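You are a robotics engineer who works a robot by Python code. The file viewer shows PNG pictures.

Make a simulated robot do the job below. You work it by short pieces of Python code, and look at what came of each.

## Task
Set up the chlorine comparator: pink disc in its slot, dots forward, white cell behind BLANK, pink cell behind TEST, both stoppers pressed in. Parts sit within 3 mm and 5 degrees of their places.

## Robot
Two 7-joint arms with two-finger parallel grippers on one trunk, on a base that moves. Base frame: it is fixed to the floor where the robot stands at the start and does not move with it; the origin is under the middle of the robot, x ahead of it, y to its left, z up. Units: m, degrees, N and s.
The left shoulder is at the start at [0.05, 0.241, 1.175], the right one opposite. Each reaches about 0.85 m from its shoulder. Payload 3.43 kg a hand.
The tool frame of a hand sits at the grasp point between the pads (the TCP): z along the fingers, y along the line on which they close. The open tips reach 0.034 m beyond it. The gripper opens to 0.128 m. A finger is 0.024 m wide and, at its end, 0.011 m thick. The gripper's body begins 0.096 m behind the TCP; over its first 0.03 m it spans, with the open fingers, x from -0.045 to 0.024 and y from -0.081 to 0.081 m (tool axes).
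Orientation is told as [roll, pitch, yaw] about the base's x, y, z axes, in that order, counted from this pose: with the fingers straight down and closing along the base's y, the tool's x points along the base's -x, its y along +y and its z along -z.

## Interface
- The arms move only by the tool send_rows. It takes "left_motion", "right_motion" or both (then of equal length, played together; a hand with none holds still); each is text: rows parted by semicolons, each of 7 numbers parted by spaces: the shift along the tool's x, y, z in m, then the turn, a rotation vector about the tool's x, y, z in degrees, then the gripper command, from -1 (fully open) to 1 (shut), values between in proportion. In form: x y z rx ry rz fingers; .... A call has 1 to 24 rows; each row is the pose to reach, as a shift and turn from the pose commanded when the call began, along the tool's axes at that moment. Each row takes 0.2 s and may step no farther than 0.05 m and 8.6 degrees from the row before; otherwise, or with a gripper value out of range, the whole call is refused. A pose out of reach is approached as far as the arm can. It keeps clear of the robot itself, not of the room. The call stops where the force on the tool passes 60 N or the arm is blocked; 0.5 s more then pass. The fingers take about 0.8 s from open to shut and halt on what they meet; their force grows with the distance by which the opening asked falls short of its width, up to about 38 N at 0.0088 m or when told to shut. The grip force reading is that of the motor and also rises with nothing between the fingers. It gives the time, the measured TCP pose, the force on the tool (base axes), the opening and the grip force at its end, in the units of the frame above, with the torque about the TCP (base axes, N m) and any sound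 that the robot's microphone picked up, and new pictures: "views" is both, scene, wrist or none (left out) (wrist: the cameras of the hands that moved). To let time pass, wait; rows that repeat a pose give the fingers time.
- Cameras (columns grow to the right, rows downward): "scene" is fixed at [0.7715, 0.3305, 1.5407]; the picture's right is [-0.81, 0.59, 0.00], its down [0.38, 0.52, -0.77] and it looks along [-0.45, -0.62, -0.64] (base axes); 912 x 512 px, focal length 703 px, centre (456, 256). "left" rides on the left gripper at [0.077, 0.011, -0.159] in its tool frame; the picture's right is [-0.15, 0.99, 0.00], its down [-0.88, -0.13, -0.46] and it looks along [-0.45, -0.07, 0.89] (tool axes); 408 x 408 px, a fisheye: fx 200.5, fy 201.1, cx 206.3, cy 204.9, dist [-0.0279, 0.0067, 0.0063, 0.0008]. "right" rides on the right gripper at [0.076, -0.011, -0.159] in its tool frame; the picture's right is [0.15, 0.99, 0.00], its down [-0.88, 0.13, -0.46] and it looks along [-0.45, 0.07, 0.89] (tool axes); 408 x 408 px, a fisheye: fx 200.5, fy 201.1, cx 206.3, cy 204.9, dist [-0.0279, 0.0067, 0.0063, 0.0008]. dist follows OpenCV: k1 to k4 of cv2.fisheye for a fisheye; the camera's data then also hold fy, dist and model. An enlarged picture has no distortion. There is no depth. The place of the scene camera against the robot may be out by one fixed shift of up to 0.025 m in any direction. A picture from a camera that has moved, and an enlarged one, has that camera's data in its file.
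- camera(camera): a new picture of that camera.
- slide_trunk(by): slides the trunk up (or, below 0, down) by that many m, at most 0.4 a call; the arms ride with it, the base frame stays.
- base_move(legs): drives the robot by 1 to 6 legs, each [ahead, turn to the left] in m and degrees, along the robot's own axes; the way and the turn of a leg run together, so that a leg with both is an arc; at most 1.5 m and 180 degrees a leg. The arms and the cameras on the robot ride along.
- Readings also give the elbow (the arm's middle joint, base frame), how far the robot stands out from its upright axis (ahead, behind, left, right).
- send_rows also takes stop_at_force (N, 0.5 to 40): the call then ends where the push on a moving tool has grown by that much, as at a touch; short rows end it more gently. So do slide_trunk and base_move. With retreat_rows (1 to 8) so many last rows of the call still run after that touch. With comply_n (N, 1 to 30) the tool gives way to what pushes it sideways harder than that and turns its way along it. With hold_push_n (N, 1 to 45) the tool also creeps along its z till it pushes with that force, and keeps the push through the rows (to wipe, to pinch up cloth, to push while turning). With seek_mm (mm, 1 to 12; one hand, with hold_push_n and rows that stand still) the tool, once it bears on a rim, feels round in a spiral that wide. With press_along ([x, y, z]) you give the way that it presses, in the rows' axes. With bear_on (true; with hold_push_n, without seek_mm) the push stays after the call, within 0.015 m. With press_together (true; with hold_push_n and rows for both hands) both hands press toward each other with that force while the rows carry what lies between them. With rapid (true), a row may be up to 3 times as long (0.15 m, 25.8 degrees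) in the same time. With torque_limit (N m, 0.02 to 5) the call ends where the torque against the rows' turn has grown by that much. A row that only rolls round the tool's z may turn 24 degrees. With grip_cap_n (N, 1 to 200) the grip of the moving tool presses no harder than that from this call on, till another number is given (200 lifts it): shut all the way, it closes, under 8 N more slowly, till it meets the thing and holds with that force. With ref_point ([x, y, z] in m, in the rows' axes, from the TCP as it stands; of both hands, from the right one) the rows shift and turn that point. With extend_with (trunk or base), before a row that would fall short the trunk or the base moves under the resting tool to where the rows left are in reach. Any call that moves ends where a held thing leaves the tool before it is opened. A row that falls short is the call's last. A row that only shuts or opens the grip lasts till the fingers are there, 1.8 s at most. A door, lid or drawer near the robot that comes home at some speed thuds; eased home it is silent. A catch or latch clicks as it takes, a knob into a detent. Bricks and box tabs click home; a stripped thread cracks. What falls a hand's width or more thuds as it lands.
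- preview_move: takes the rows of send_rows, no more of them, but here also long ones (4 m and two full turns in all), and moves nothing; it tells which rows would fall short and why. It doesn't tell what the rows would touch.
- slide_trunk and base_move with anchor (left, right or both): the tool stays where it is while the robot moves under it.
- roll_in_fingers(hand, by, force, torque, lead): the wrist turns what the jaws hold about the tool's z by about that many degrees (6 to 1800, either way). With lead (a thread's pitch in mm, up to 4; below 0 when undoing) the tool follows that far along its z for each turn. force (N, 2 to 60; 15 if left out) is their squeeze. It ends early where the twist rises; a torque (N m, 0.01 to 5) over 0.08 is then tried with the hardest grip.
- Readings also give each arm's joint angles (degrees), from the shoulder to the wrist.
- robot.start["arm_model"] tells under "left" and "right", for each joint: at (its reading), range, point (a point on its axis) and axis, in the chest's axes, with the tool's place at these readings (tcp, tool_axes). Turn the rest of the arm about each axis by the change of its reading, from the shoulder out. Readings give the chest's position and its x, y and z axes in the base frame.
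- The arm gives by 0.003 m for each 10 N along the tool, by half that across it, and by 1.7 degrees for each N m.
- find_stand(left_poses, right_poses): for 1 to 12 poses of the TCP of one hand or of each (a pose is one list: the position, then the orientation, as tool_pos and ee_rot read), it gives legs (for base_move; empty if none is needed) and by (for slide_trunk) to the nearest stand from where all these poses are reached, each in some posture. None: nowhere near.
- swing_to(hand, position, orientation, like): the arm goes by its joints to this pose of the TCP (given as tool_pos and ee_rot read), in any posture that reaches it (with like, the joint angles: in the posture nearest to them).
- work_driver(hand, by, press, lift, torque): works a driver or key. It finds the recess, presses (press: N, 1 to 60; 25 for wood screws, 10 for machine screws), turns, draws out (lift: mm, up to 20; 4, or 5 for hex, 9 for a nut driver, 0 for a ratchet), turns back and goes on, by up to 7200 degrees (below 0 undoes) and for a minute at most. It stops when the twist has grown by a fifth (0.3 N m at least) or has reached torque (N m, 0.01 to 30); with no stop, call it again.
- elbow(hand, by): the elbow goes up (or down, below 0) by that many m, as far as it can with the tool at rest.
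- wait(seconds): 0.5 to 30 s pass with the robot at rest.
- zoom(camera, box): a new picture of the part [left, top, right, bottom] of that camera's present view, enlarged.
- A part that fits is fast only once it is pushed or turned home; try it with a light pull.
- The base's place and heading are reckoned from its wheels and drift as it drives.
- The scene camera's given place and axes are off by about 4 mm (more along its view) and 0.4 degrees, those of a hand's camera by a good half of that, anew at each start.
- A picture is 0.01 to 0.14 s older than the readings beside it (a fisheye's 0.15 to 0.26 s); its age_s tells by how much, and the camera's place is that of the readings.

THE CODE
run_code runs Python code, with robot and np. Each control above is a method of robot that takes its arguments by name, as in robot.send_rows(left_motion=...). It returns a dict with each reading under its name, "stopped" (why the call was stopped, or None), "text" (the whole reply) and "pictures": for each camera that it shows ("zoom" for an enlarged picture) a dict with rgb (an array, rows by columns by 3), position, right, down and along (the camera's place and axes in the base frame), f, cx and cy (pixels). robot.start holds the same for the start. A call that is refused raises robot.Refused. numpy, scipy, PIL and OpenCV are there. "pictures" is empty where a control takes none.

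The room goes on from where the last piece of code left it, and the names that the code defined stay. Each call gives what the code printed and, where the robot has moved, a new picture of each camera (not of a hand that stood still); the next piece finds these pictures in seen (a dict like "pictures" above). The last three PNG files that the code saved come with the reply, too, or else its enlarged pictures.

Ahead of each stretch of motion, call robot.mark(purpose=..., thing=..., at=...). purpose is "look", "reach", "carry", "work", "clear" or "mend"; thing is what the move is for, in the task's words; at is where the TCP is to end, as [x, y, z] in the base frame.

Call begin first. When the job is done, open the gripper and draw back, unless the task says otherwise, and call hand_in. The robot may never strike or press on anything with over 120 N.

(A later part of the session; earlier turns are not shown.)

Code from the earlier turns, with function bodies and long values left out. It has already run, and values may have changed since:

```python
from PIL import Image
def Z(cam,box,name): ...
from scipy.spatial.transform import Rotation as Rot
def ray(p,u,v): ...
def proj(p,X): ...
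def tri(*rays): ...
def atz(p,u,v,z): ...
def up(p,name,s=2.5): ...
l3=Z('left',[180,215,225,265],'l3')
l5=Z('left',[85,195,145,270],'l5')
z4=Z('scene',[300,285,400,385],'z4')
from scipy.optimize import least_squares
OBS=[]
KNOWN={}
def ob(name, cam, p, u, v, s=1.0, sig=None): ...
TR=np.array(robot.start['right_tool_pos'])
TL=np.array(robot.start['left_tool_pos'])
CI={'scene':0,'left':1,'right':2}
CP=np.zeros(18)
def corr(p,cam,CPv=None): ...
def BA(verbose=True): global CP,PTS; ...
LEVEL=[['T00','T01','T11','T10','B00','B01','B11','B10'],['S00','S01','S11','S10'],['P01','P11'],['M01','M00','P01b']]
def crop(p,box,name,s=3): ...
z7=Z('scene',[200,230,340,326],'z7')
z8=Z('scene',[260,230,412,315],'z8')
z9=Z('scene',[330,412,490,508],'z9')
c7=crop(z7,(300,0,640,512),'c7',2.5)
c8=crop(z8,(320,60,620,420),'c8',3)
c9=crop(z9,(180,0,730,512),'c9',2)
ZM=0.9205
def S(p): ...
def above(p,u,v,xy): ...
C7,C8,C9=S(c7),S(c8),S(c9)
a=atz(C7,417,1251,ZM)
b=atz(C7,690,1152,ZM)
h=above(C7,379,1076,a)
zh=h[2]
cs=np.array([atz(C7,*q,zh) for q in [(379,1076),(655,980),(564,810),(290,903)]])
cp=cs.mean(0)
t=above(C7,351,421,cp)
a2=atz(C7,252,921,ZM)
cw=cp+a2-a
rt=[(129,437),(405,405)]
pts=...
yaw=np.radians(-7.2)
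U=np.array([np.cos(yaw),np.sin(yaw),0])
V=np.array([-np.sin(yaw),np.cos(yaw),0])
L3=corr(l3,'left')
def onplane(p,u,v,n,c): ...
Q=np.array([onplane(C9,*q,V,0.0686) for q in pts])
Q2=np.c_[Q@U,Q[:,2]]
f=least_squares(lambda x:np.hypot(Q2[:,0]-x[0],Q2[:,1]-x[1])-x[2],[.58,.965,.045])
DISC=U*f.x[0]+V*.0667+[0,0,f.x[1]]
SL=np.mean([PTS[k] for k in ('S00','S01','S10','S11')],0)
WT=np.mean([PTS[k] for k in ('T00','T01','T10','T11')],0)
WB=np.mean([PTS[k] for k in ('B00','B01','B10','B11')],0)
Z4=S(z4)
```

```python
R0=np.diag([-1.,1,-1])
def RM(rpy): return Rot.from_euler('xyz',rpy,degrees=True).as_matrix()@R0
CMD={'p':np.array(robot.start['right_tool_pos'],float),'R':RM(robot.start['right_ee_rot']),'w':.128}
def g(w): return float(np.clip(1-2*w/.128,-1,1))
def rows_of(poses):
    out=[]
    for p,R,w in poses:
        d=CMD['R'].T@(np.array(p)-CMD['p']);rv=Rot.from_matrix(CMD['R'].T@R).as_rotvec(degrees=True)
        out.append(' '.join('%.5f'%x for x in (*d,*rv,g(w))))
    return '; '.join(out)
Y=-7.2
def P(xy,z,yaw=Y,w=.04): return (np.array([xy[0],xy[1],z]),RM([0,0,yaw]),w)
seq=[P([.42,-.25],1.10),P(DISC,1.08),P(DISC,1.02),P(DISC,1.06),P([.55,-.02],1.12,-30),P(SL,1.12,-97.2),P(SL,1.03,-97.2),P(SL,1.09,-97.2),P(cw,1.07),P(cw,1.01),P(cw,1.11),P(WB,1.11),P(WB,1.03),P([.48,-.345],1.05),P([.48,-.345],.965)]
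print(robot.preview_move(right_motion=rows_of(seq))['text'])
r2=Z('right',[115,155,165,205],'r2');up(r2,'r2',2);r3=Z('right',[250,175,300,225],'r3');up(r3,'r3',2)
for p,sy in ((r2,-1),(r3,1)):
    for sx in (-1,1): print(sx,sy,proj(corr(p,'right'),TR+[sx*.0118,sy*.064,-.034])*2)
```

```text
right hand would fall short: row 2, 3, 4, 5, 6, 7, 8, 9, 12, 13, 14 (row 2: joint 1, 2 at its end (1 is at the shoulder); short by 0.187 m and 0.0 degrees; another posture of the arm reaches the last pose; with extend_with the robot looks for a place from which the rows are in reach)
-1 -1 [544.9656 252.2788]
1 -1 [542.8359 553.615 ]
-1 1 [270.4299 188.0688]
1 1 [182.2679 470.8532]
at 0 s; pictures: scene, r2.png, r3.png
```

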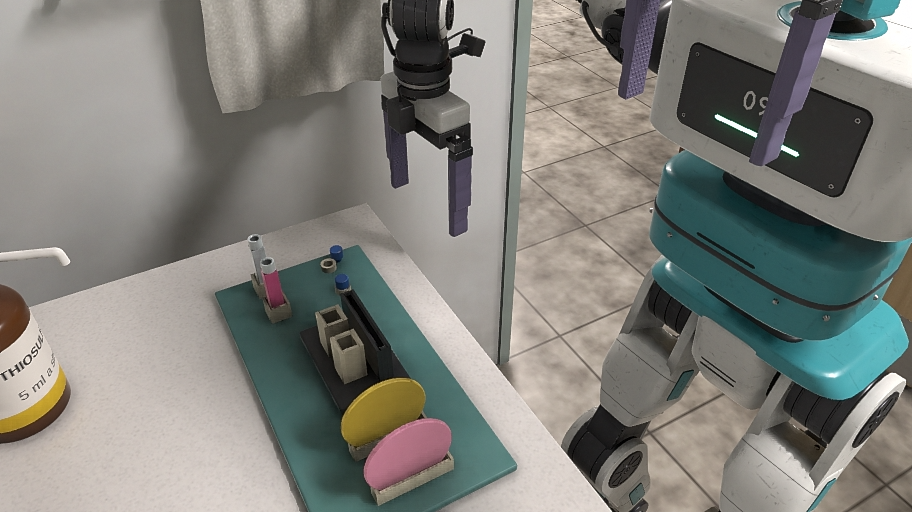

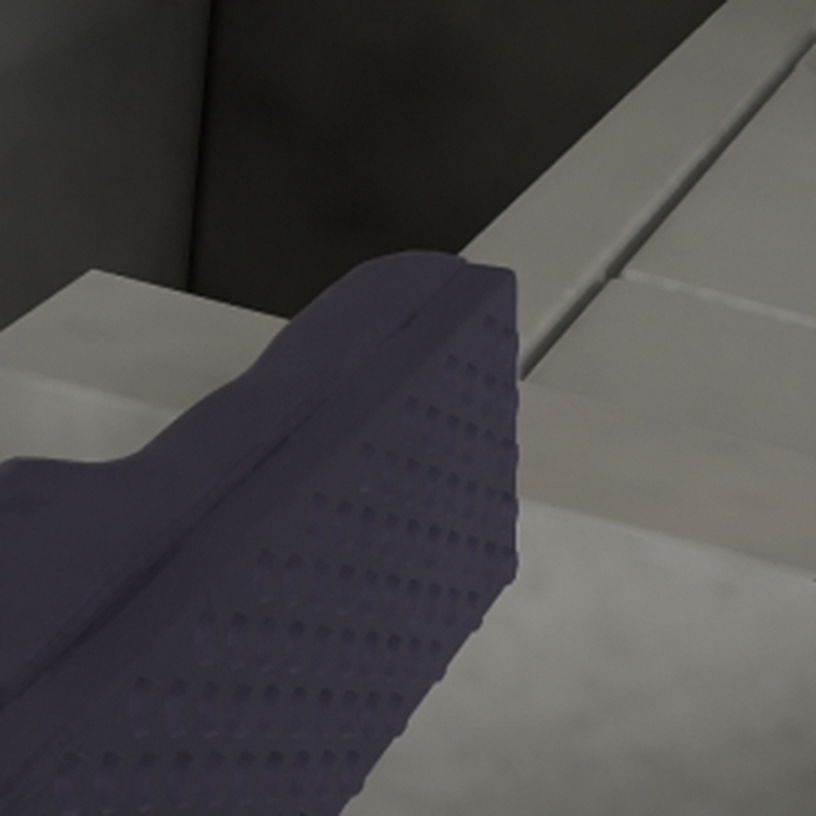

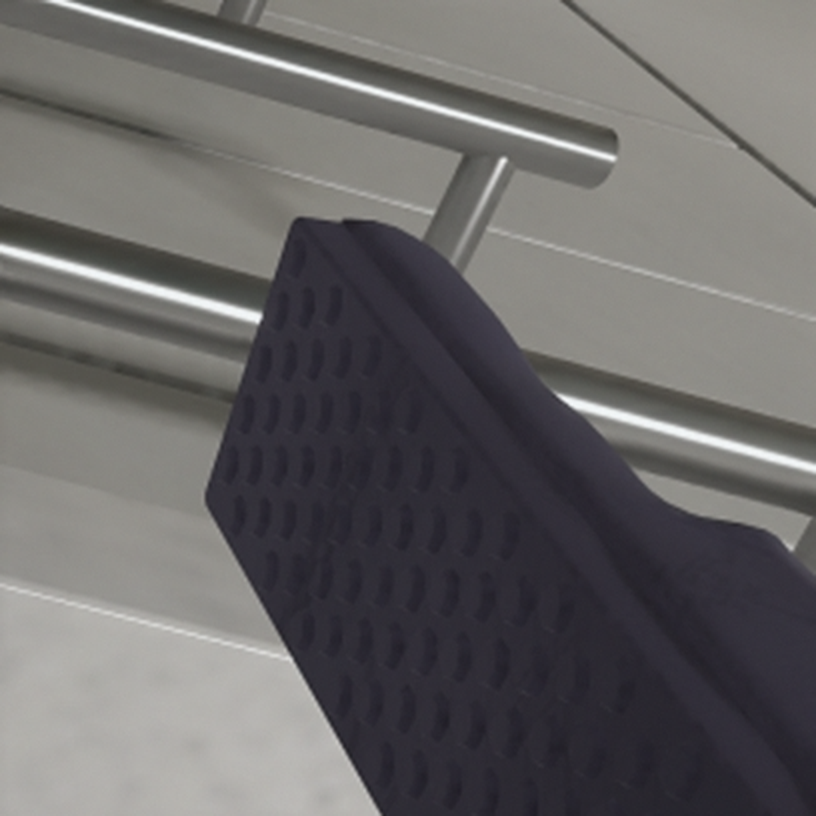

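```python
AM=robot.start['arm_model']
def FK(hand,q):
    m=AM[hand];R=np.eye(3);t=np.zeros(3);pts=[]
    for i in range(7):
        a=np.array(m['axis'][i]);a/=np.linalg.norm(a);p=np.array(m['point'][i])
        pts.append(R@p+t)
        Ri=Rot.from_rotvec(a*np.radians(q[i]-m['at'][i])).as_matrix()
        t=R@(p-Ri@p)+t;R=R@Ri
    return R@np.array(m['tcp'])+t,R@np.array(m['tool_axes']).T,pts
def IK(hand,p,R,q0,chest,w=1e-5):
    lo,hi=np.array(AM[hand]['range']).T
    def r(q):
        a,B,_=FK(hand,q)
        return np.r_[a+chest-p,.2*Rot.from_matrix(B@R.T).as_rotvec(),w*(q-q0)]
    s=least_squares(r,np.clip(q0,lo+2.1,hi-2.1),bounds=(lo+2,hi-2))
    return s.x,np.linalg.norm(s.fun[:6])
CH=np.array(robot.start['chest position'])
for dx in (0,.06,.1):
  for hand,sq in (('right',[P([.42,-.3],1.1),P(cw,1.07),P(cw,1.01),P(cw,1.11),P(WB,1.11),P(WB,1.03),P([.48,-.345],.965)]),('left',[P(DISC,1.08),P(DISC,1.02),P(DISC,1.11),P([.55,-.1],1.12,-50),P(SL,1.11,-97.2),P(SL,1.03,-97.2)])):
    q=np.array(AM[hand]['at']);print(dx,hand)
    for p,R,w in sq:
        q,e=IK(hand,p,R,q,CH+[dx,0,0]);print('  ',p,q.round(0),round(e,4),FK(hand,q)[2][3]+CH+[dx,0,0])
pr=corr(robot.start['pictures']['right'],'right');pl=corr(robot.start['pictures']['left'],'left');ps=S(robot.start['pictures']['scene'])
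print('wall foot',atz(pr,155,42,0),atz(pr,128,150,0),atz(pl,104,90,0),atz(pl,108,160,0))
print('counter edge',atz(ps,366,204,.9125),atz(ps,608,510,.9125))
```

```text
0 right
   [ 0.42 -0.3   1.1 ] [-25. 135.  32. 104. 129. -80.  40.] 0.0 [ 0.1623 -0.45    1.3744]
   [ 0.5805 -0.3499  1.07  ] [-60. 145.  55.  56. 119. -90.  21.] 0.0 [ 0.2851 -0.4046  1.2949]
   [ 0.5805 -0.3499  1.01  ] [-64. 144.  51.  61. 119. -82.  23.] 0.0 [ 0.288  -0.4119  1.2777]
   [ 0.5805 -0.3499  1.11  ] [ -63.  145.   70.   51.  109. -100.   21.] 0.0 [ 0.2906 -0.4027  1.2864]
   [ 0.5674 -0.1538  1.11  ] [-64. 145.  80.  81. 109. -87.  53.] 0.049 [ 0.2907 -0.4019  1.2873]
   [ 0.5674 -0.1538  1.03  ] [-64. 145.  67.  86. 111. -75.  53.] 0.0463 [ 0.2918 -0.4029  1.2833]
   [ 0.48  -0.345  0.965] [-63. 123.  58.  95. 104. -80.  40.] 0.0 [ 0.2206 -0.4896  1.2482]
0 left
   [ 0.5864 -0.0069  1.08  ] [ 106.  -14.  -98.   20.  -74.  101. -152.] 0.0 [0.3352 0.1466 1.2546]
   [ 0.5864 -0.0069  1.02  ] [ 101.   -9.  -99.   33.  -75.   94. -146.] 0.0 [0.3487 0.1756 1.2315]
   [ 0.5864 -0.0069  1.11  ] [ 108.  -20.  -97.    8.  -74.  105. -158.] 0.0025 [0.3212 0.1165 1.2613]
   [ 0.55 -0.1   1.12] [ 106.  -15.  -77.   39.  -90.  102. -170.] 0.0335 [0.3335 0.1451 1.2585]
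   [ 0.5349 -0.1717  1.11  ] [ 111.   -9.  -90.   73.  -90.   81. -170.] 0.1316 [0.3338 0.173  1.2819]
   [ 0.5349 -0.1717  1.03  ] [ 109.  -11. -102.   75.  -90.   71. -170.] 0.12 [0.3365 0.1659 1.269 ]
0.06 right
   [ 0.42 -0.3   1.1 ] [-14. 129.  29. 117. 128. -82.  46.] 0.0 [ 0.1773 -0.4747  1.3669]
   [ 0.5805 -0.3499  1.07  ] [-43. 142.  34.  78. 130. -80.  25.] 0.0 [ 0.292  -0.4239  1.3472]
   [ 0.5805 -0.3499  1.01  ] [-47. 140.  32.  82. 127. -72.  26.] 0.0 [ 0.3026 -0.4297  1.3284]
   [ 0.5805 -0.3499  1.11  ] [-40. 143.  35.  74. 132. -85.  23.] 0.0 [ 0.2878 -0.4173  1.3581]
   [ 0.5674 -0.1538  1.11  ] [-64. 145.  83.  87. 111. -94.  60.] 0.0221 [ 0.3503 -0.4018  1.2884]
   [ 0.5674 -0.1538  1.03  ] [-64. 145.  70.  92. 111. -81.  60.] 0.0189 [ 0.3516 -0.4027  1.2842]
   [ 0.48  -0.345  0.965] [-63. 113.  62. 109.  99. -84.  47.] 0.0 [ 0.2364 -0.519   1.229 ]
0.06 left
   [ 0.5864 -0.0069  1.08  ] [ 108.    1.  -94.   57.  -73.   97. -131.] 0.0 [0.4055 0.2291 1.2713]
   [ 0.5864 -0.0069  1.02  ] [ 103.    3.  -96.   62.  -76.   91. -129.] 0.0 [0.4135 0.2388 1.2436]
   [ 0.5864 -0.0069  1.11  ] [ 111.   -0.  -92.   53.  -72.  101. -133.] 0.0 [0.4004 0.2212 1.2844]
   [ 0.55 -0.1   1.12] [ 106.  -16.  -73.   41.  -89.  109. -170.] 0.0003 [0.3903 0.1357 1.2579]
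   [ 0.5349 -0.1717  1.11  ] [ 107.  -11.  -81.   75.  -90.   92. -170.] 0.1055 [0.3977 0.1651 1.2647]
   [ 0.5349 -0.1717  1.03  ] [ 105.  -11.  -93.   78.  -90.   81. -170.] 0.0954 [0.401  0.1639 1.2526]
0.1 right
   [ 0.42 -0.3   1.1 ] [ -6. 125.  26. 124. 128. -84.  50.] 0.0 [ 0.188  -0.4903  1.3548]
   [ 0.5805 -0.3499  1.07  ] [-35. 137.  31.  89. 128. -78.  29.] 0.0 [ 0.2994 -0.4449  1.3546]
   [ 0.5805 -0.3499  1.01  ] [-40. 136.  29.  93. 124. -70.  31.] 0.0 [ 0.312  -0.4501  1.3369]
   [ 0.5805 -0.3499  1.11  ] [-33. 138.  32.  85. 130. -84.  27.] 0.0 [ 0.294  -0.439   1.3652]
   [ 0.5674 -0.1538  1.11  ] [-64. 145.  85.  92. 112. -98.  65.] 0.0062 [ 0.3899 -0.4017  1.2891]
   [ 0.5674 -0.1538  1.03  ] [-64. 145.  72.  98. 111. -84.  65.] 0.0029 [ 0.3915 -0.4025  1.2848]
   [ 0.48  -0.345  0.965] [-63. 106.  65. 118.  97. -87.  50.] 0.0 [ 0.246  -0.5334  1.2129]
0.1 left
   [ 0.5864 -0.0069  1.08  ] [ 109.    6.  -92.   70.  -72.   97. -122.] 0.0 [0.4441 0.2549 1.2753]
   [ 0.5864 -0.0069  1.02  ] [ 104.    7.  -95.   75.  -76.   91. -120.] 0.0 [0.4519 0.2619 1.2475]
   [ 0.5864 -0.0069  1.11  ] [ 112.    5.  -90.   67.  -71.  100. -123.] 0.0 [0.4394 0.2491 1.2887]
   [ 0.55 -0.1   1.12] [ 112.  -10.  -86.   57.  -72.  102. -161.] 0.0 [0.4297 0.1672 1.2886]
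   [ 0.5349 -0.1717  1.11  ] [ 104.  -13.  -76.   76.  -90.   98. -170.] 0.0872 [0.4387 0.156  1.2528]
   [ 0.5349 -0.1717  1.03  ] [ 103.  -12.  -88.   80.  -90.   87. -170.] 0.0782 [0.4427 0.1589 1.24  ]
wall foot [-0.1241 -0.6866  0.    ] [ 0.5558 -0.7791  0.    ] [-0.1069 -0.6836  0.    ] [ 0.4423 -0.7818  0.    ]
counter edge [ 0.3765 -0.4453  0.9125] [0.4497 0.1256 0.9125]
at 0 s; pictures: none, as the robot has not moved
```

```python
r4=Z('right',[170,30,350,210],'r4');up(r4,'r4',2.5)
l6=Z('left',[120,60,290,200],'l6');up(l6,'l6',2.5)
```

```text
at 0 s; pictures: r4.png, l6.png
```

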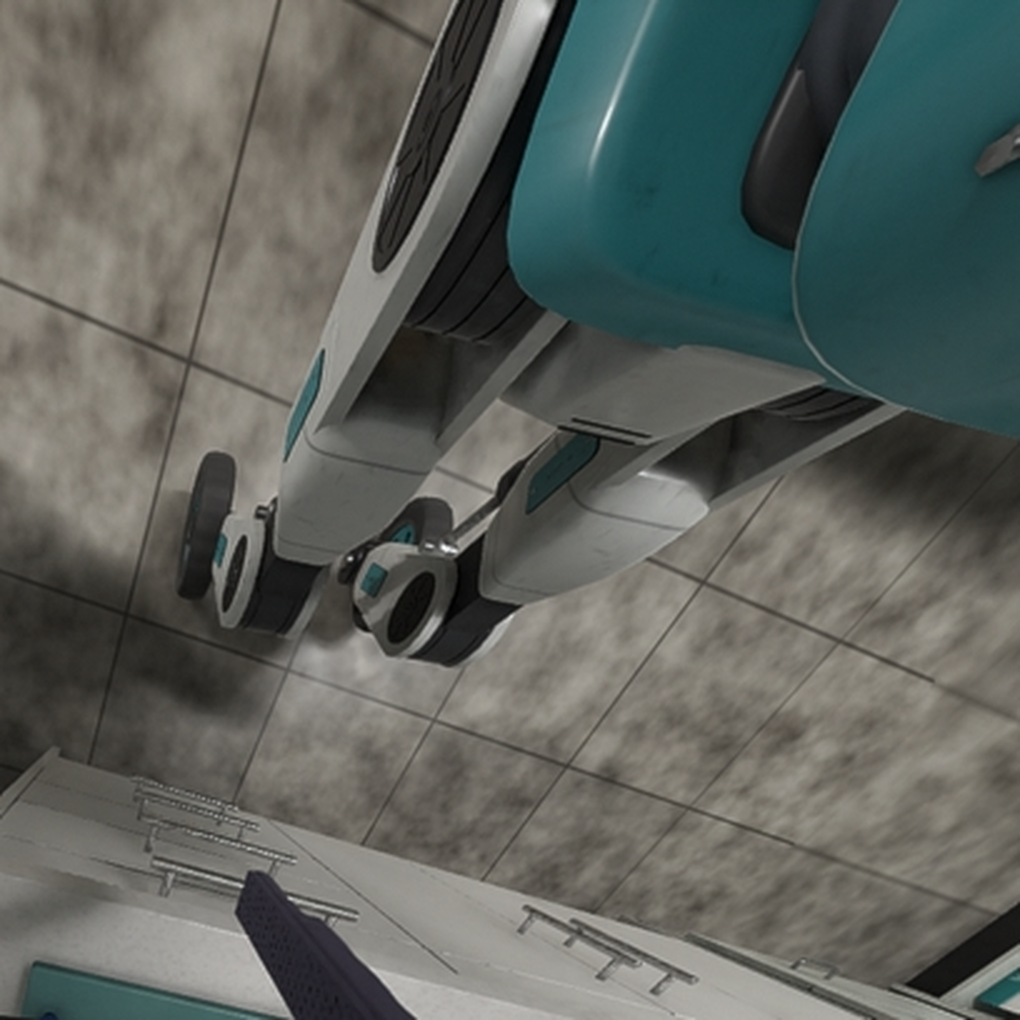

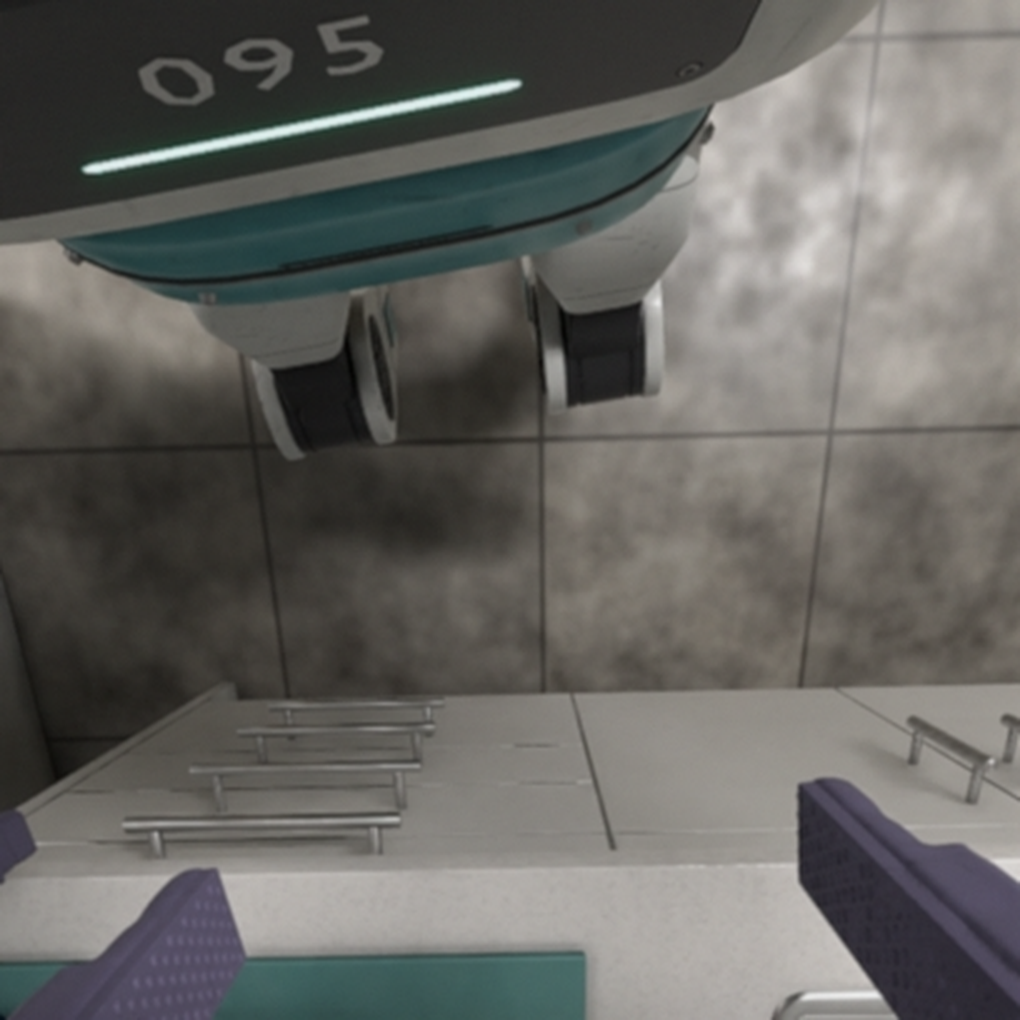

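```python
def base_after(a,t):
    t=np.radians(t)
    xy=np.array([a*np.sin(t)/t,a*(1-np.cos(t))/t,0]) if t else np.array([a,0,0])
    return xy,Rot.from_euler('z',t).as_matrix()
sq=[P(DISC,1.08),P(DISC,1.02),P(DISC,1.11),P([.55,-.1],1.12,-50),P(SL,1.11,-97.2),P(SL,1.03,-97.2),P(SL,1.09,-97.2),P([.56,-.26],1.09,-50),P(cw,1.07),P(cw,1.01),P(cw,1.11),P(WB,1.11),P(WB,1.03),P([.48,-.345],1.06),P([.48,-.345],.965)]
lo,hi=np.array(AM['right']['range']).T
for a,t in [(0,25),(0,35),(.05,20),(.05,30),(.08,20),(.08,25),(.08,30),(.1,25)]:
    xy,Rb=base_after(a,t)
    q,e=IK('right',np.array([.348,-.32,1.11]),R0,np.array(AM['right']['at']),CH)
    qs=[];es=[]
    for p,R,w in sq:
        q,e=IK('right',Rb.T@(p-xy),Rb.T@R,q,CH);qs.append(q);es.append(e)
    qs=np.array(qs);print(a,t,'err',round(max(es),4),'min',qs.min(0).round(0),'max',qs.max(0).round(0),'hand ends',xy+Rb@[.348,-.32,1.11])
```

```text
0 25 err 0.0 min [ -58.   94.  -39.   75.   93. -110.   30.] max [ 22. 145.  61. 114. 123. -63. 153.] hand ends [ 0.4506 -0.1429  1.11  ]
0 35 err 0.0 min [-37. 121. -61.  86. 118. -88.  19.] max [ 30. 145.  27. 118. 143. -53. 133.] hand ends [ 0.4686 -0.0625  1.11  ]
0.05 20 err 0.0114 min [ -64.   75.   60.   83.   89. -113.   36.] max [-37. 145.  91. 121. 116. -83. 159.] hand ends [ 0.4855 -0.173   1.11  ]
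0.05 30 err 0.0 min [-35. 121. -60.  94. 116. -89.  21.] max [ 34. 145.  30. 124. 142. -55. 137.] hand ends [ 0.5091 -0.0903  1.11  ]
0.08 20 err 0.0 min [ -54.   86.  -44.   91.   90. -113.   29.] max [ 29. 145.  63. 126. 125. -60. 160.] hand ends [ 0.5148 -0.1679  1.11  ]
0.08 25 err 0.0 min [-40. 118. -54.  97. 113. -90.  21.] max [ 31. 145.  41. 128. 140. -53. 143.] hand ends [ 0.5281 -0.1258  1.11  ]
0.08 30 err 0.0 min [-31. 124. -67.  99. 111. -89.  23.] max [ 45. 145.  29. 128. 141. -58. 140.] hand ends [ 0.5378 -0.0827  1.11  ]
0.1 25 err 0.0 min [-37. 121. -59. 101. 114. -89.  23.] max [ 38. 145.  39. 130. 142. -56. 142.] hand ends [ 0.5475 -0.1215  1.11  ]
at 0 s; pictures: none, as the robot has not moved
```

```python
from scipy.interpolate import PchipInterpolator, CubicSpline
from scipy.spatial.transform import Slerp
LAST=None
def show(r):
    global LAST;LAST=r
    print('stopped',r['stopped'],'t',r['time_s'],'pos',r['right_tool_pos'],'rot',r['right_ee_rot'],'F',r['right_contact_force'],'T',r['right_ft_torque'],'w',r['right_grip_width'],'gf',r['right_grasp_force'],'q',r['right_joint angles'])
    for l in r['text'].split('\n'):
        if not l.startswith(('left_','right_','time_s','chest axes','stands','trunk')): print('   ',l)
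def sync(r):
    CMD['p']=np.array(r['right_tool_pos'],float);CMD['R']=RM(r['right_ee_rot'])
def send(poses,**k):
    r=robot.send_rows(right_motion=rows_of(poses),**k);show(r)
    if r['stopped'] or 'hold_push_n' in k or 'comply_n' in k: sync(r)
    else: CMD['p'],CMD['R']=np.array(poses[-1][0],float),poses[-1][1]
    CMD['w']=poses[-1][2]
    return r
def ease(n): 
    t=np.arange(1,n+1)/n;return t*t*(3-2*t)
def line(p,R=None,w=None,n=5,e=True):
    R=CMD['R'] if R is None else R;w=CMD['w'] if w is None else w
    sl=Slerp([0,1],Rot.from_matrix([CMD['R'],R]))
    return [(CMD['p']+(np.array(p)-CMD['p'])*s,sl(s).as_matrix(),CMD['w']+(w-CMD['w'])*s) for s in (ease(n) if e else np.arange(1,n+1)/n)]
robot.mark(purpose='reach',thing='pink disc',at=[0.586,-0.007,1.02])
r=send(line(CMD['p']+[0,0,.11],n=5))
r=robot.base_move(legs=[[0.06,30]]);show(r);sync(r)
print({a:b for a,b in r['pictures']['scene'].items() if a!='rgb'})
```

```text
stopped None t 1.5 pos [0.3458, -0.3201, 1.1117] rot [0.0, -0.1, 0.0] F [-0.5, -0.5, 0.4] T [0.0, -0.01, -0.01] w 0.128 gf 0.0 q [-9.5, 125.1, 26.8, 117.4, 127.2, -86.1, 37.4]
    right joints allow a turn about the tool's z of: [150.0, -220.0]
    robot x, y, heading: [-0.0002, 0.0005, -0.1]
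    chest position: [0.0007, 0.0009, 1.1743]
stopped None t 3.7 pos [0.5176, -0.0921, 1.1092] rot [-0.1, 0.0, 29.6] F [0.2, -0.1, -0.5] T [-0.02, 0.01, 0.0] w 0.128 gf 0.2 q [-9.5, 125.0, 26.7, 117.5, 127.1, -86.0, 37.4]
    robot x, y, heading: [0.0612, 0.0152, 29.7]
    chest position: [0.0578, 0.016, 1.1757]
{'position': array([0.7715, 0.3305, 1.5407]), 'right': array([-0.8075,  0.5899,  0.    ]), 'down': array([ 0.3796,  0.5196, -0.7655]), 'along': array([-0.4515, -0.6181, -0.6435]), 'f': 703.4, 'cx': 456.0, 'cy': 256.0, 'age_s': 0.044}
at 4 s; pictures: scene, right, left
```

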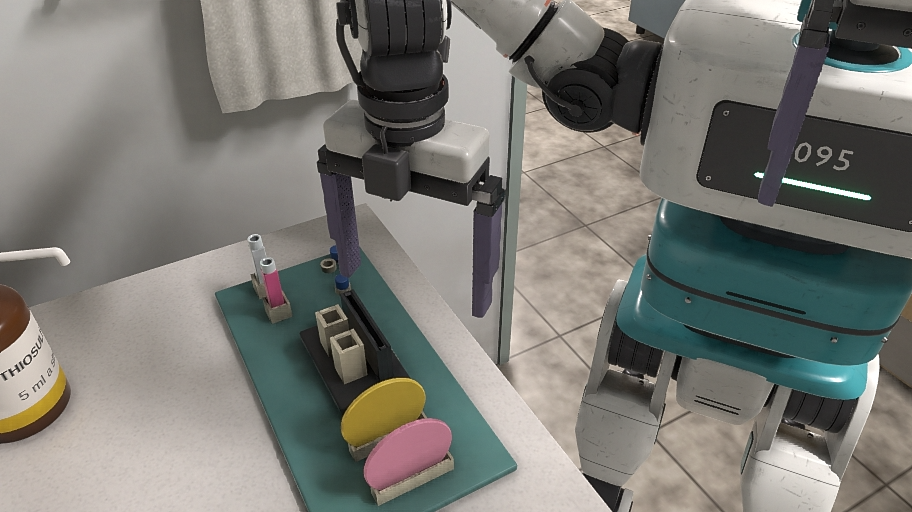

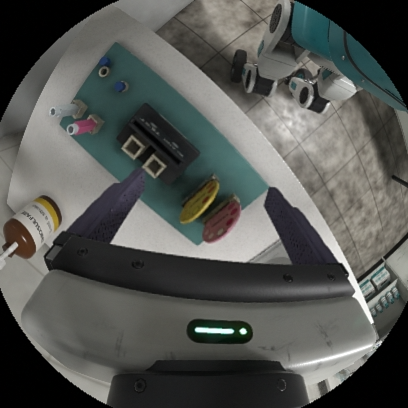

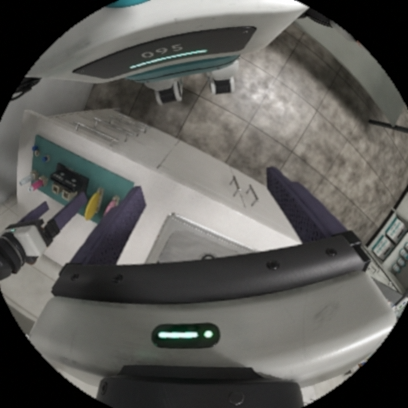

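```python
a1=Z('right',[175,172,250,247],'a1');up(a1,'a1')
a2=Z('right',[113,108,193,188],'a2');up(a2,'a2')
a3=Z('right',[45,50,135,140],'a3');up(a3,'a3')
print(a1['position'],seen['right']['position'])
```

```text
[ 0.4551 -0.1385  1.2682] [ 0.4551 -0.1385  1.2682]
at 4 s; pictures: a1.png, a2.png, a3.png
```

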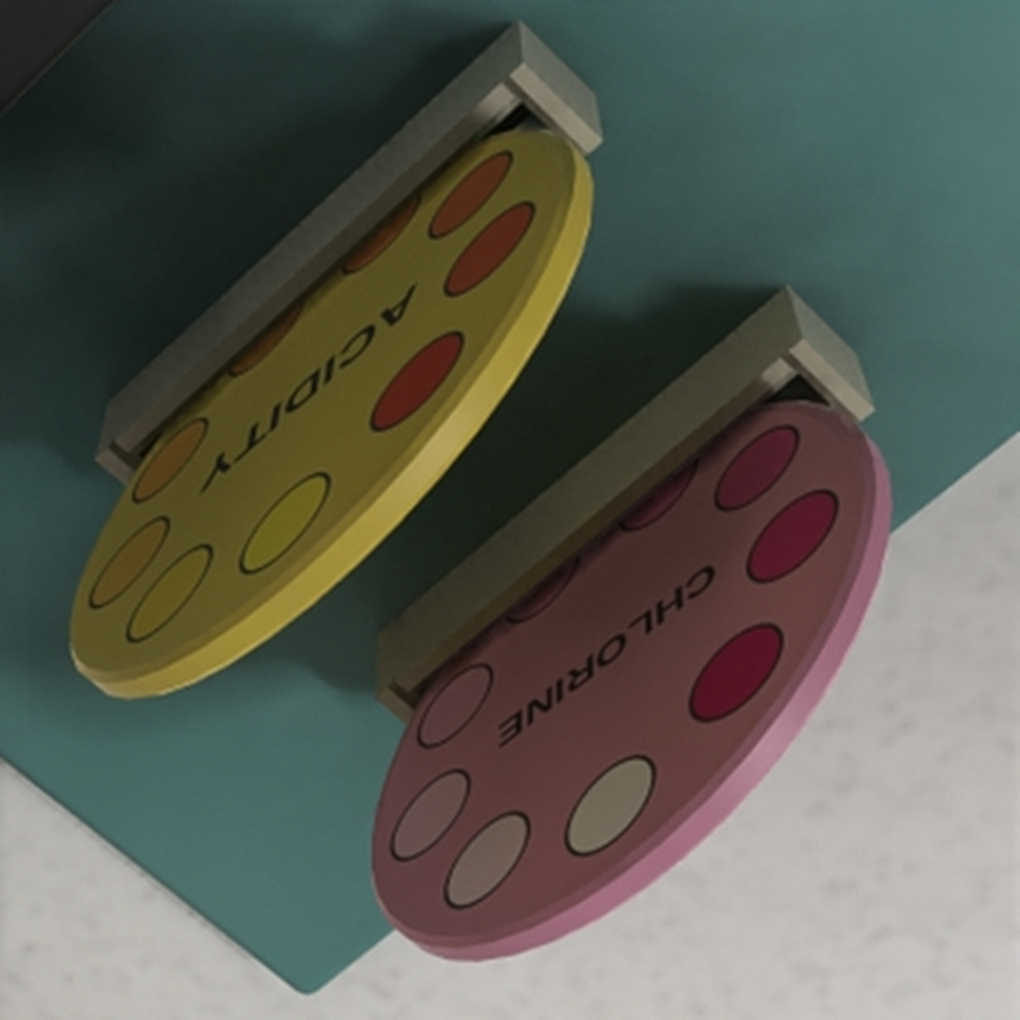

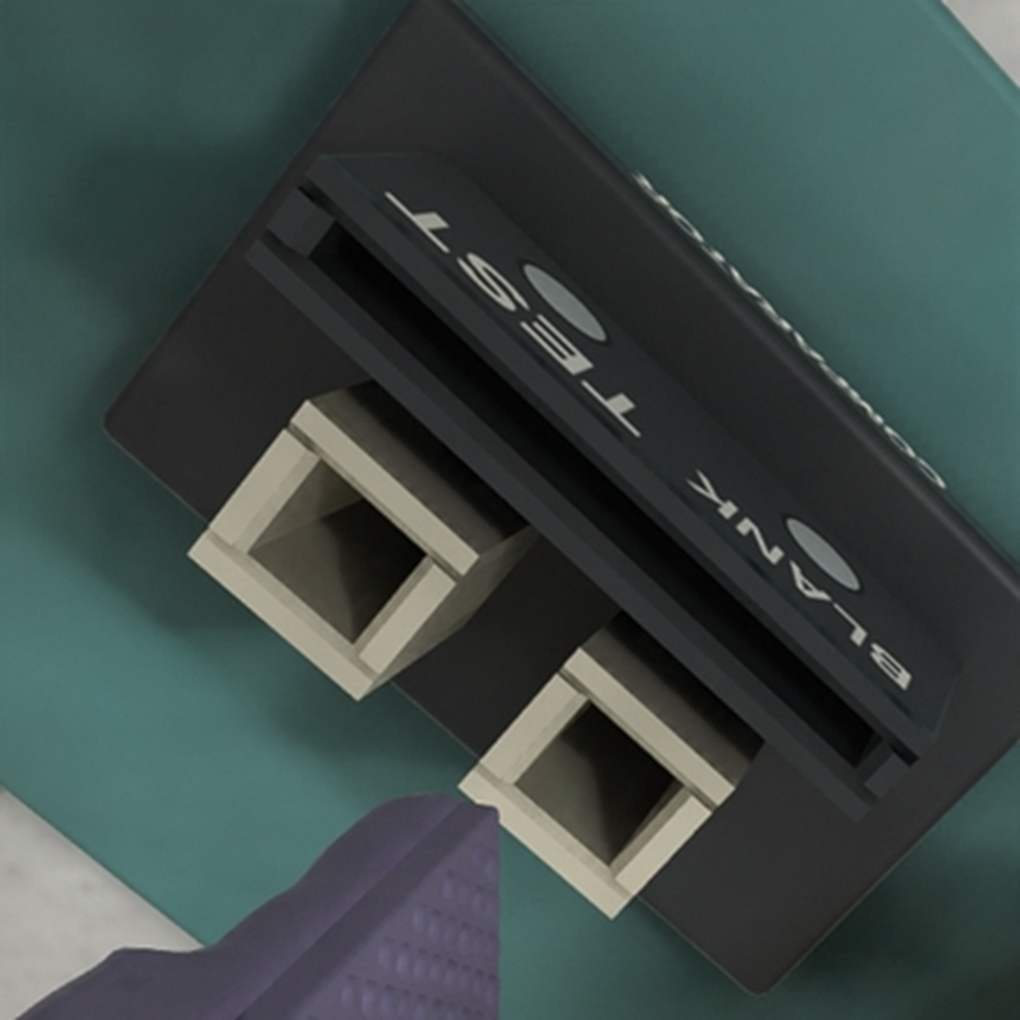

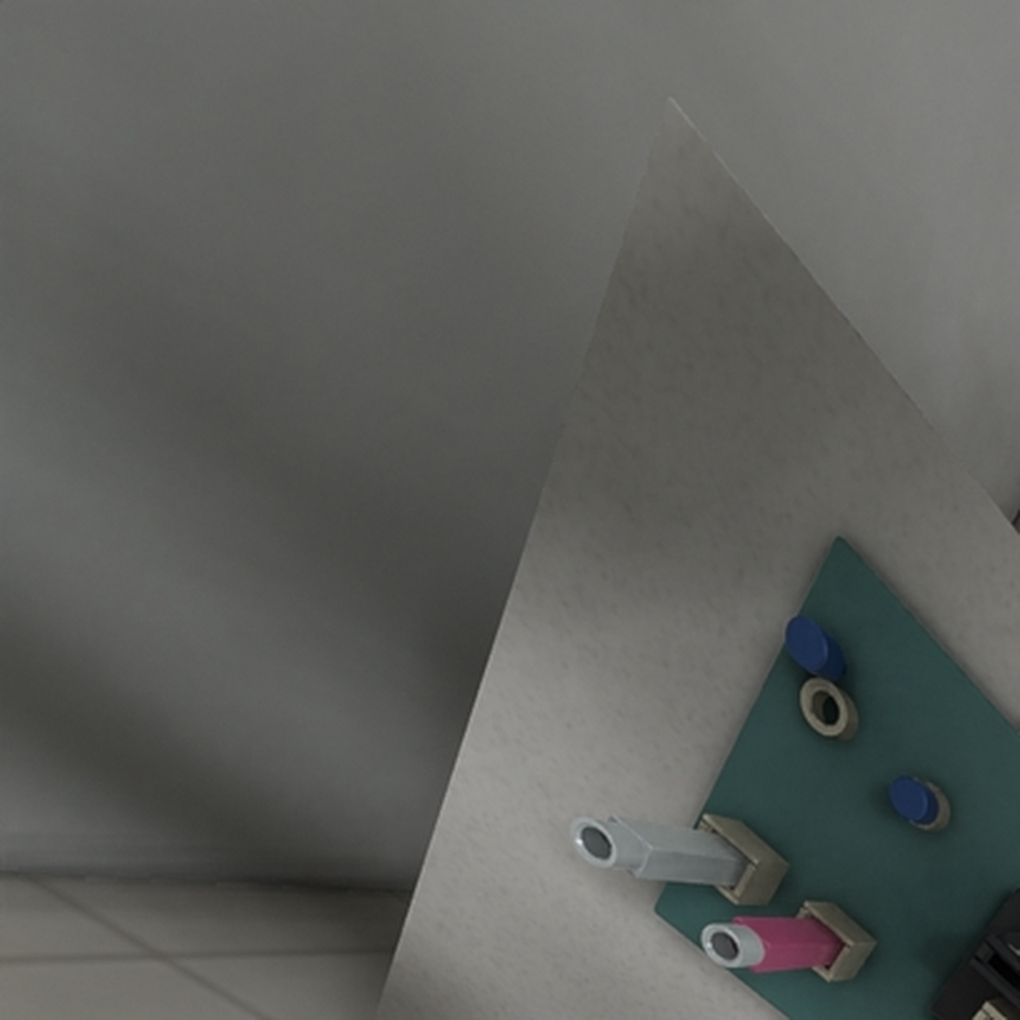

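```python
a4=Z('scene',[325,235,505,330],'a4');a5=Z('scene',[700,140,852,225],'a5')
print(LAST['left_tool_pos'],LAST['left_ee_rot'])
rr=robot.camera(camera='right');print(rr['text'],rr.keys())
```

```text
[0.3118, 0.1868, 1.2663] [-0.1, 0.1, 29.6]
taken dict_keys(['stopped', 'text', 'taken', 'pictures'])
at 4 s; pictures: a4.png, a5.png
```

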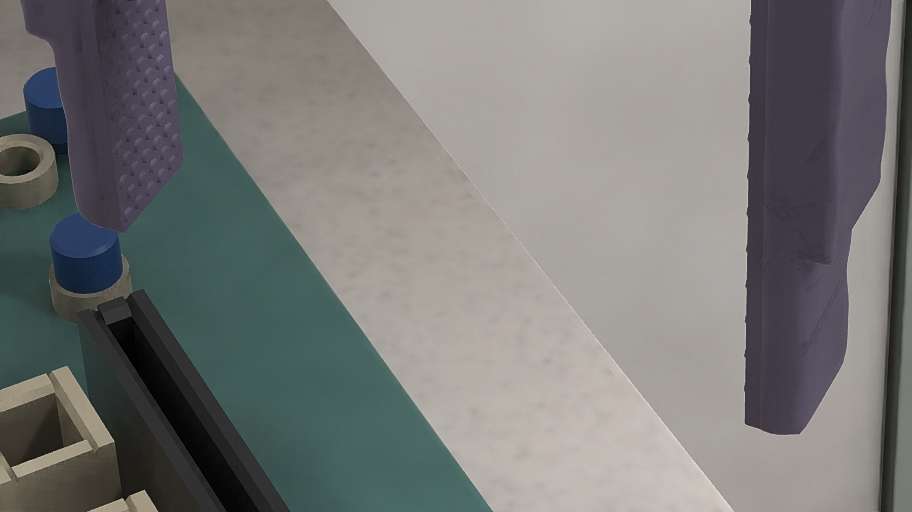

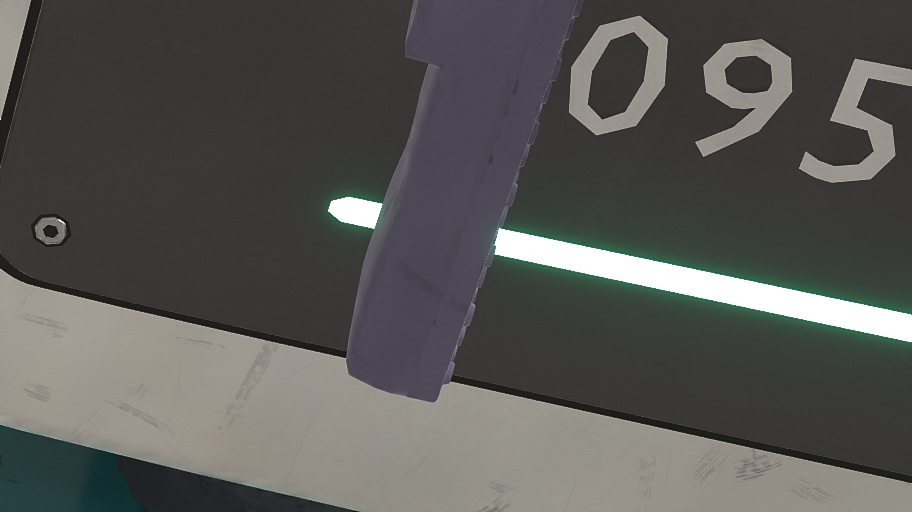

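```python
OBS=[(o[0],o[1],dict(o[2],ep=0),*o[3:]) for o in OBS if o[0] not in('rf3','rf4','lf3','lf4')]
K0={}
for k,v in KNOWN.items():
    T0=TR if k[0]=='r' else TL
    d=v-T0;d[1]=np.sign(d[1])*.0648;K0[k]=T0+d
KNOWN={}
for i,(p,u,v,sx,sy) in enumerate([(r2,516,268,-1,-1),(r2,516,580,1,-1),(r3,297,216,-1,1),(r3,205,497,1,1)]):
    K0['rc%d'%i]=TR+[sx*.0118,sy*.0648,-.034];ob('rc%d'%i,'right',dict(p,ep=0),u,v,s=2,sig=2.5)
def toolpt(r,x,hand='right'): return np.array(r[hand+'_tool_pos'])+RM(r[hand+'_ee_rot'])@np.array(x)
for i,(u,v,x) in enumerate([(122,233,(-.0118,-.0648,.034)),(183,165,(.0118,-.0648,.034)),(745,425,(-.0118,.0648,.034))]):
    KNOWN['rg%d'%i]=toolpt(LAST,x);ob('rg%d'%i,'scene',a4,u,v,sig=3)
KNOWN['lg']=toolpt(LAST,(-.0118,-.0648,.034),'left');ob('lg','scene',a5,436,403,sig=6)
for n,q in dict(T00=(307,400),T01=(478,557),T11=(359,701),T10=(187,553),B00=(580,647),B01=(735,789),B11=(612,919),B10=(457,786),S00=(321,155),S01=(935,738),S11=(860,822),S10=(243,260)).items(): ob(n,'right',a2,*q,s=2.5)
ob('P01','right',a1,875,408,s=2.5)
ob('P00','right',a1,801,339,s=2.5);ob('P00','left',dict(l3,ep=0),595,240,s=2.5)
ob('P10','right',a1,377,697,s=2.5);ob('P10','left',dict(l3,ep=0),607,663,s=2.5)
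for n,a,b,c in [('cp',(721,944),c7,(351,421)),('cw',(594,842),c7,(180,109)),('s1',(807,645),c8,(408,162)),('s2',(912,800),c8,(508,686)),('ring',(824,708),c8,(267,421)),('h11',(832,981),c7,(379,1076)),('h00',(806,903),c7,(564,810)),('h01b',(876,944),c7,(690,1152))]:
    ob(n,'right',a3,*a,s=2.5);ob(n,'scene',b,*c,sig=5)
LEVEL[2]=['P01','P11','P00','P10'];LEVEL[3].append('h01b')
CP=np.r_[CP,0,0,0]
def T01(c,X,vec=False):
    R=Rot.from_euler('z',c[20]).as_matrix()
    return R@X if vec else R@X+[c[18],c[19],0]
def corr(p,cam,CPv=None):
    C=CP if CPv is None else CPv
    c=C[6*CI[cam]:6*CI[cam]+6]
    A=np.array([p['right'],p['down'],p['along']]).T
    U_,_,Vt=np.linalg.svd(A);A=U_@Vt
    q=dict(p);pos=np.array(p['position'])+A@c[:3];B=A@Rot.from_rotvec(c[3:]).as_matrix()
    if cam=='scene' or p.get('ep')==0: pos=T01(C,pos);B=T01(C,B,True)
    q['position']=pos;q['right'],q['down'],q['along']=B.T
    return q
def BA(verbose=True):
    global CP,PTS
    from collections import Counter
    cnt=Counter(o[0] for o in OBS)
    names=[n for n in cnt if n not in KNOWN and n not in K0 and cnt[n]>=2]
    X0=[tri(*[ray(corr(o[2],o[1]),o[3],o[4]) for o in OBS if o[0]==n])[0] for n in names]
    pri=np.array([.012]*3+[np.radians(.4)]*3+([.002,.002,.004]+[np.radians(.25)]*3)*2+[.005,.005,np.radians(1)])
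    use=[o for o in OBS if o[0] in KNOWN or o[0] in K0 or o[0] in names]
    def res(x):
        Pp=dict(zip(names,x[21:].reshape(-1,3)));Pp.update(KNOWN);Pp.update({k:T01(x,v) for k,v in K0.items()})
        r=[x[:21]/pri];cache={}
        for n,cam,p,u,v,s in use:
            key=(cam,p['f'],p['cx'],p['cy'],tuple(p['position']))
            if key not in cache: cache[key]=corr(p,cam,x[:21])
            r.append((proj(cache[key],Pp[n])-[u,v])/s)
        for grp in LEVEL:
            zs=np.array([Pp[n][2] for n in grp if n in Pp]);r.append((zs-zs.mean())/.0003)
        return np.concatenate(r)
    s=least_squares(res,np.concatenate([CP,np.ravel(X0)]),x_scale=1e-3,loss='soft_l1',max_nfev=25)
    CP=s.x[:21];PTS=dict(zip(names,s.x[21:].reshape(-1,3)))
    cov=np.linalg.inv(s.jac.T@s.jac);sd=np.sqrt(np.diag(cov))
    for c in CI: print(c,CP[6*CI[c]:6*CI[c]+3],np.degrees(CP[6*CI[c]+3:6*CI[c]+6]))
    print('drift',CP[18:20],np.degrees(CP[20]))
    rr=res(s.x)[21:21+2*len(use)].reshape(-1,2)
    print('rms',np.sqrt((rr**2).mean()),[(o[0],o[1],r.round(1)) for o,r in zip(use,rr) if abs(r).max()>1.5])
    if verbose:
        for i,n in enumerate(names): print(n,PTS[n],sd[21+3*i:24+3*i])
BA()
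def centres():
    global SL,WT,WB
    SL,WT,WB=[np.mean([PTS[c+k] for k in ('00','01','10','11')],0) for c in 'STB']
    d=PTS['S01']+PTS['S11']-PTS['S00']-PTS['S10'];print(SL,WT,WB,'yaw',-np.degrees(np.arctan2(d[0],d[1])))
    d=PTS['P11']+PTS['P10']-PTS['P01']-PTS['P00'];print('holder yaw',np.degrees(np.arctan2(d[1],d[0])))
    d=PTS['M01']-PTS['M00'];print('mat yaw',-np.degrees(np.arctan2(d[0],d[1])))
centres()
```

```text
scene [-0.0055  0.0139  0.0036] [0.4192 0.1306 0.1372]
left [ 0.0005 -0.0007  0.0079] [ 0.0911  0.016  -0.0353]
right [ 0.0008 -0.0016  0.0031] [-0.0487 -0.3154 -0.1034]
drift [0.0003 0.0023] -0.16781836424961344
rms 0.5049939276841379 [('M00', 'right', array([0.3, 2.1])), ('rg1', 'scene', array([-1.1, -1.9])), ('rg2', 'scene', array([-1.6, -0. ]))]
T00 [ 0.5466 -0.2064  0.9837] [0.0006 0.0006 0.0008]
T01 [ 0.55   -0.1794  0.9836] [0.0005 0.0006 0.0007]
T11 [ 0.5769 -0.1827  0.9837] [0.0006 0.0006 0.0007]
T10 [ 0.5736 -0.21    0.9837] [0.0006 0.0007 0.0008]
B00 [ 0.5521 -0.1628  0.9837] [0.0005 0.0005 0.0007]
B01 [ 0.5555 -0.1358  0.9836] [0.0005 0.0005 0.0007]
B11 [ 0.5824 -0.1393  0.9837] [0.0005 0.0005 0.0007]
B10 [ 0.579  -0.1664  0.9838] [0.0006 0.0006 0.0007]
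S00 [ 0.5203 -0.2181  0.9837] [0.0006 0.0007 0.0008]
S01 [ 0.533  -0.1177  0.9837] [0.0005 0.0005 0.0007]
S11 [ 0.5488 -0.1198  0.9838] [0.0005 0.0005 0.0007]
S10 [ 0.5364 -0.2203  0.9839] [0.0006 0.0007 0.0008]
P01 [0.5444 0.0082 0.9395] [0.0007 0.0006 0.0009]
P11 [ 0.6252 -0.002   0.9394] [0.0008 0.0007 0.0009]
P01b [0.5442 0.008  0.9212] [0.0008 0.0007 0.0011]
M01 [0.4901 0.0411 0.9211] [0.0014 0.0012 0.0012]
M00 [ 0.4387 -0.357   0.921 ] [0.0016 0.0013 0.0012]
P00 [ 0.5428 -0.0069  0.9395] [0.0007 0.0006 0.001 ]
P10 [ 0.6234 -0.0169  0.9394] [0.0009 0.0007 0.001 ]
cp [ 0.5866 -0.2979  1.0044] [0.0008 0.0016 0.0015]
cw [ 0.5804 -0.3472  1.0048] [0.0009 0.0019 0.0016]
s1 [ 0.4795 -0.3418  0.943 ] [0.0011 0.0022 0.0021]
s2 [ 0.5029 -0.2849  0.9443] [0.001  0.0018 0.0019]
ring [ 0.4962 -0.3356  0.9307] [0.0011 0.0022 0.0021]
h11 [ 0.6009 -0.2853  0.9435] [0.0009 0.0019 0.0019]
h00 [ 0.5724 -0.3072  0.9441] [0.001  0.002  0.0019]
h01b [ 0.5755 -0.2828  0.9211] [0.001  0.0013 0.0012]
[ 0.5346 -0.169   0.9838] [ 0.5618 -0.1946  0.9837] [ 0.5672 -0.1511  0.9837] yaw -7.138772806572698
holder yaw -7.105511786407303
mat yaw -7.367016959917847
at 4 s; pictures: none, as the robot has not moved
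```

```python
A1=corr(a1,'right');C9=S(c9);L3=corr(dict(l3,ep=0),'left')
def d_(q,s=2.5): return ((q[0]+.5)/s-.5,(q[1]+.5)/s-.5)
E=[(A1,d_(q),-.0015) for q in [(372,870),(385,790),(378,912),(405,942)]]+[(A1,d_(q),.0015) for q in [(891,510),(870,612),(780,757),(650,887),(560,943),(475,961)]]
E+=[(C9,q,-.0015) for q in [(58,640),(82,520),(180,373),(350,213),(500,132),(650,82),(770,68),(870,87)]]+[(C9,q,.0015) for q in [(997,270),(980,365),(925,470),(105,770),(200,823)]]
def rs(x):
    o=[]
    for p,q,dv in E:
        X=onplane(p,*q,V,x[1]+dv);o.append(np.hypot(X@U-x[0],X[2]-x[2])-x[3])
    return o
f=least_squares(rs,[.58,.068,.966,.045]);print(f.x,np.round(f.fun,4))
HC=np.mean([PTS['P'+k] for k in ('00','01','10','11')],0);print(HC@U,HC@V)
DISC=U*f.x[0]+V*(HC@V)+[0,0,f.x[2]];print(DISC)
cw,cp=PTS['cw'],PTS['cp']
sq=[P(DISC,1.07),P(DISC,1.02),P(DISC,1.11),P([.55,-.1],1.12,-50),P(SL,1.11,-97.2),P(SL,1.03,-97.2),P(SL,1.09,-97.2),P([.56,-.26],1.09,-50),P(cw,1.07),P(cw,1.01),P(cw,1.11),P(WB,1.11),P(WB,1.03),P([.48,-.345],1.06),P([.48,-.345],.965)]
print(robot.preview_move(right_motion=rows_of(sq))['text'])
```

```text
[0.5824 0.0691 0.9673 0.045 ] [-0.0002  0.0003  0.0001 -0.0001 -0.0002  0.0006  0.0002  0.0002  0.0001
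 -0.0009 -0.      0.0003 -0.      0.0008  0.0001 -0.0002 -0.0003 -0.0006
 -0.0003  0.0001  0.0004  0.0001 -0.0004]
0.5798956725200167 0.0688122136300599
[ 0.5865 -0.0047  0.9673]
every row is in reach
at 4 s; pictures: scene
```

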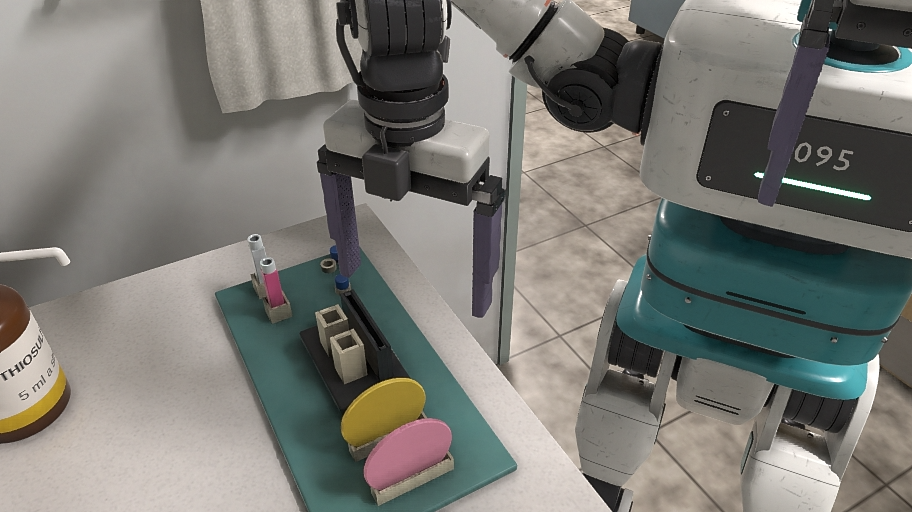

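```python
Y=-7.15;yaw=np.radians(Y);U=np.array([np.cos(yaw),np.sin(yaw),0]);V=np.array([-np.sin(yaw),np.cos(yaw),0]);EZ=np.array([0,0,1.])
def ss(t,a,b):
    s=np.clip((t-a)/(b-a),0,1);return s*s*(3-2*s)
def arc(p,R=None,w=None,n=12,ztop=None,up=(0,.35),xy=(.2,.8),dn=(.65,1),rot=None,wt=None):
    p=np.array(p,float);p0=CMD['p'];R=CMD['R'] if R is None else R;w=CMD['w'] if w is None else w
    ztop=max(p0[2],p[2]) if ztop is None else ztop
    sl=Slerp([0,1],Rot.from_matrix([CMD['R'],R]));out=[]
    for t in np.arange(1,n+1)/n:
        q=p0+(p-p0)*ss(t,*xy);q[2]=p0[2]+(ztop-p0[2])*ss(t,*up)+(p[2]-ztop)*ss(t,*dn)
        out.append((q,sl(ss(t,*(rot or xy))).as_matrix(),CMD['w']+(w-CMD['w'])*ss(t,*(wt or xy))))
    return out
def xyz(a,z): return np.array([a[0],a[1],z])
goal=xyz(DISC,1.020)
robot.mark(purpose='reach',thing='pink disc',at=goal.tolist())
r=send(arc(goal,RM([0,0,Y]),.032,n=14,xy=(0,.62),dn=(.35,1),wt=(0,.45)))
b1=Z('right',[165,150,255,240],'b1');up(b1,'b1')
b2=Z('scene',[320,390,500,510],'b2')
```

```text
stopped None t 6.7 pos [0.5864, -0.0033, 1.0202] rot [0.1, 0.0, -7.3] F [-0.7, 0.0, 0.4] T [0.0, -0.02, 0.0] w 0.0327 gf 0.1 q [-42.3, 135.5, 40.3, 103.4, 119.6, -72.7, 76.6]
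    right joints allow a turn about the tool's z of: [100.0, -250.0]
    robot x, y, heading: [0.0614, 0.0152, 29.7]
    chest position: [0.0583, 0.0153, 1.1758]
at 7 s; pictures: scene, right, b1.png, b2.png
```

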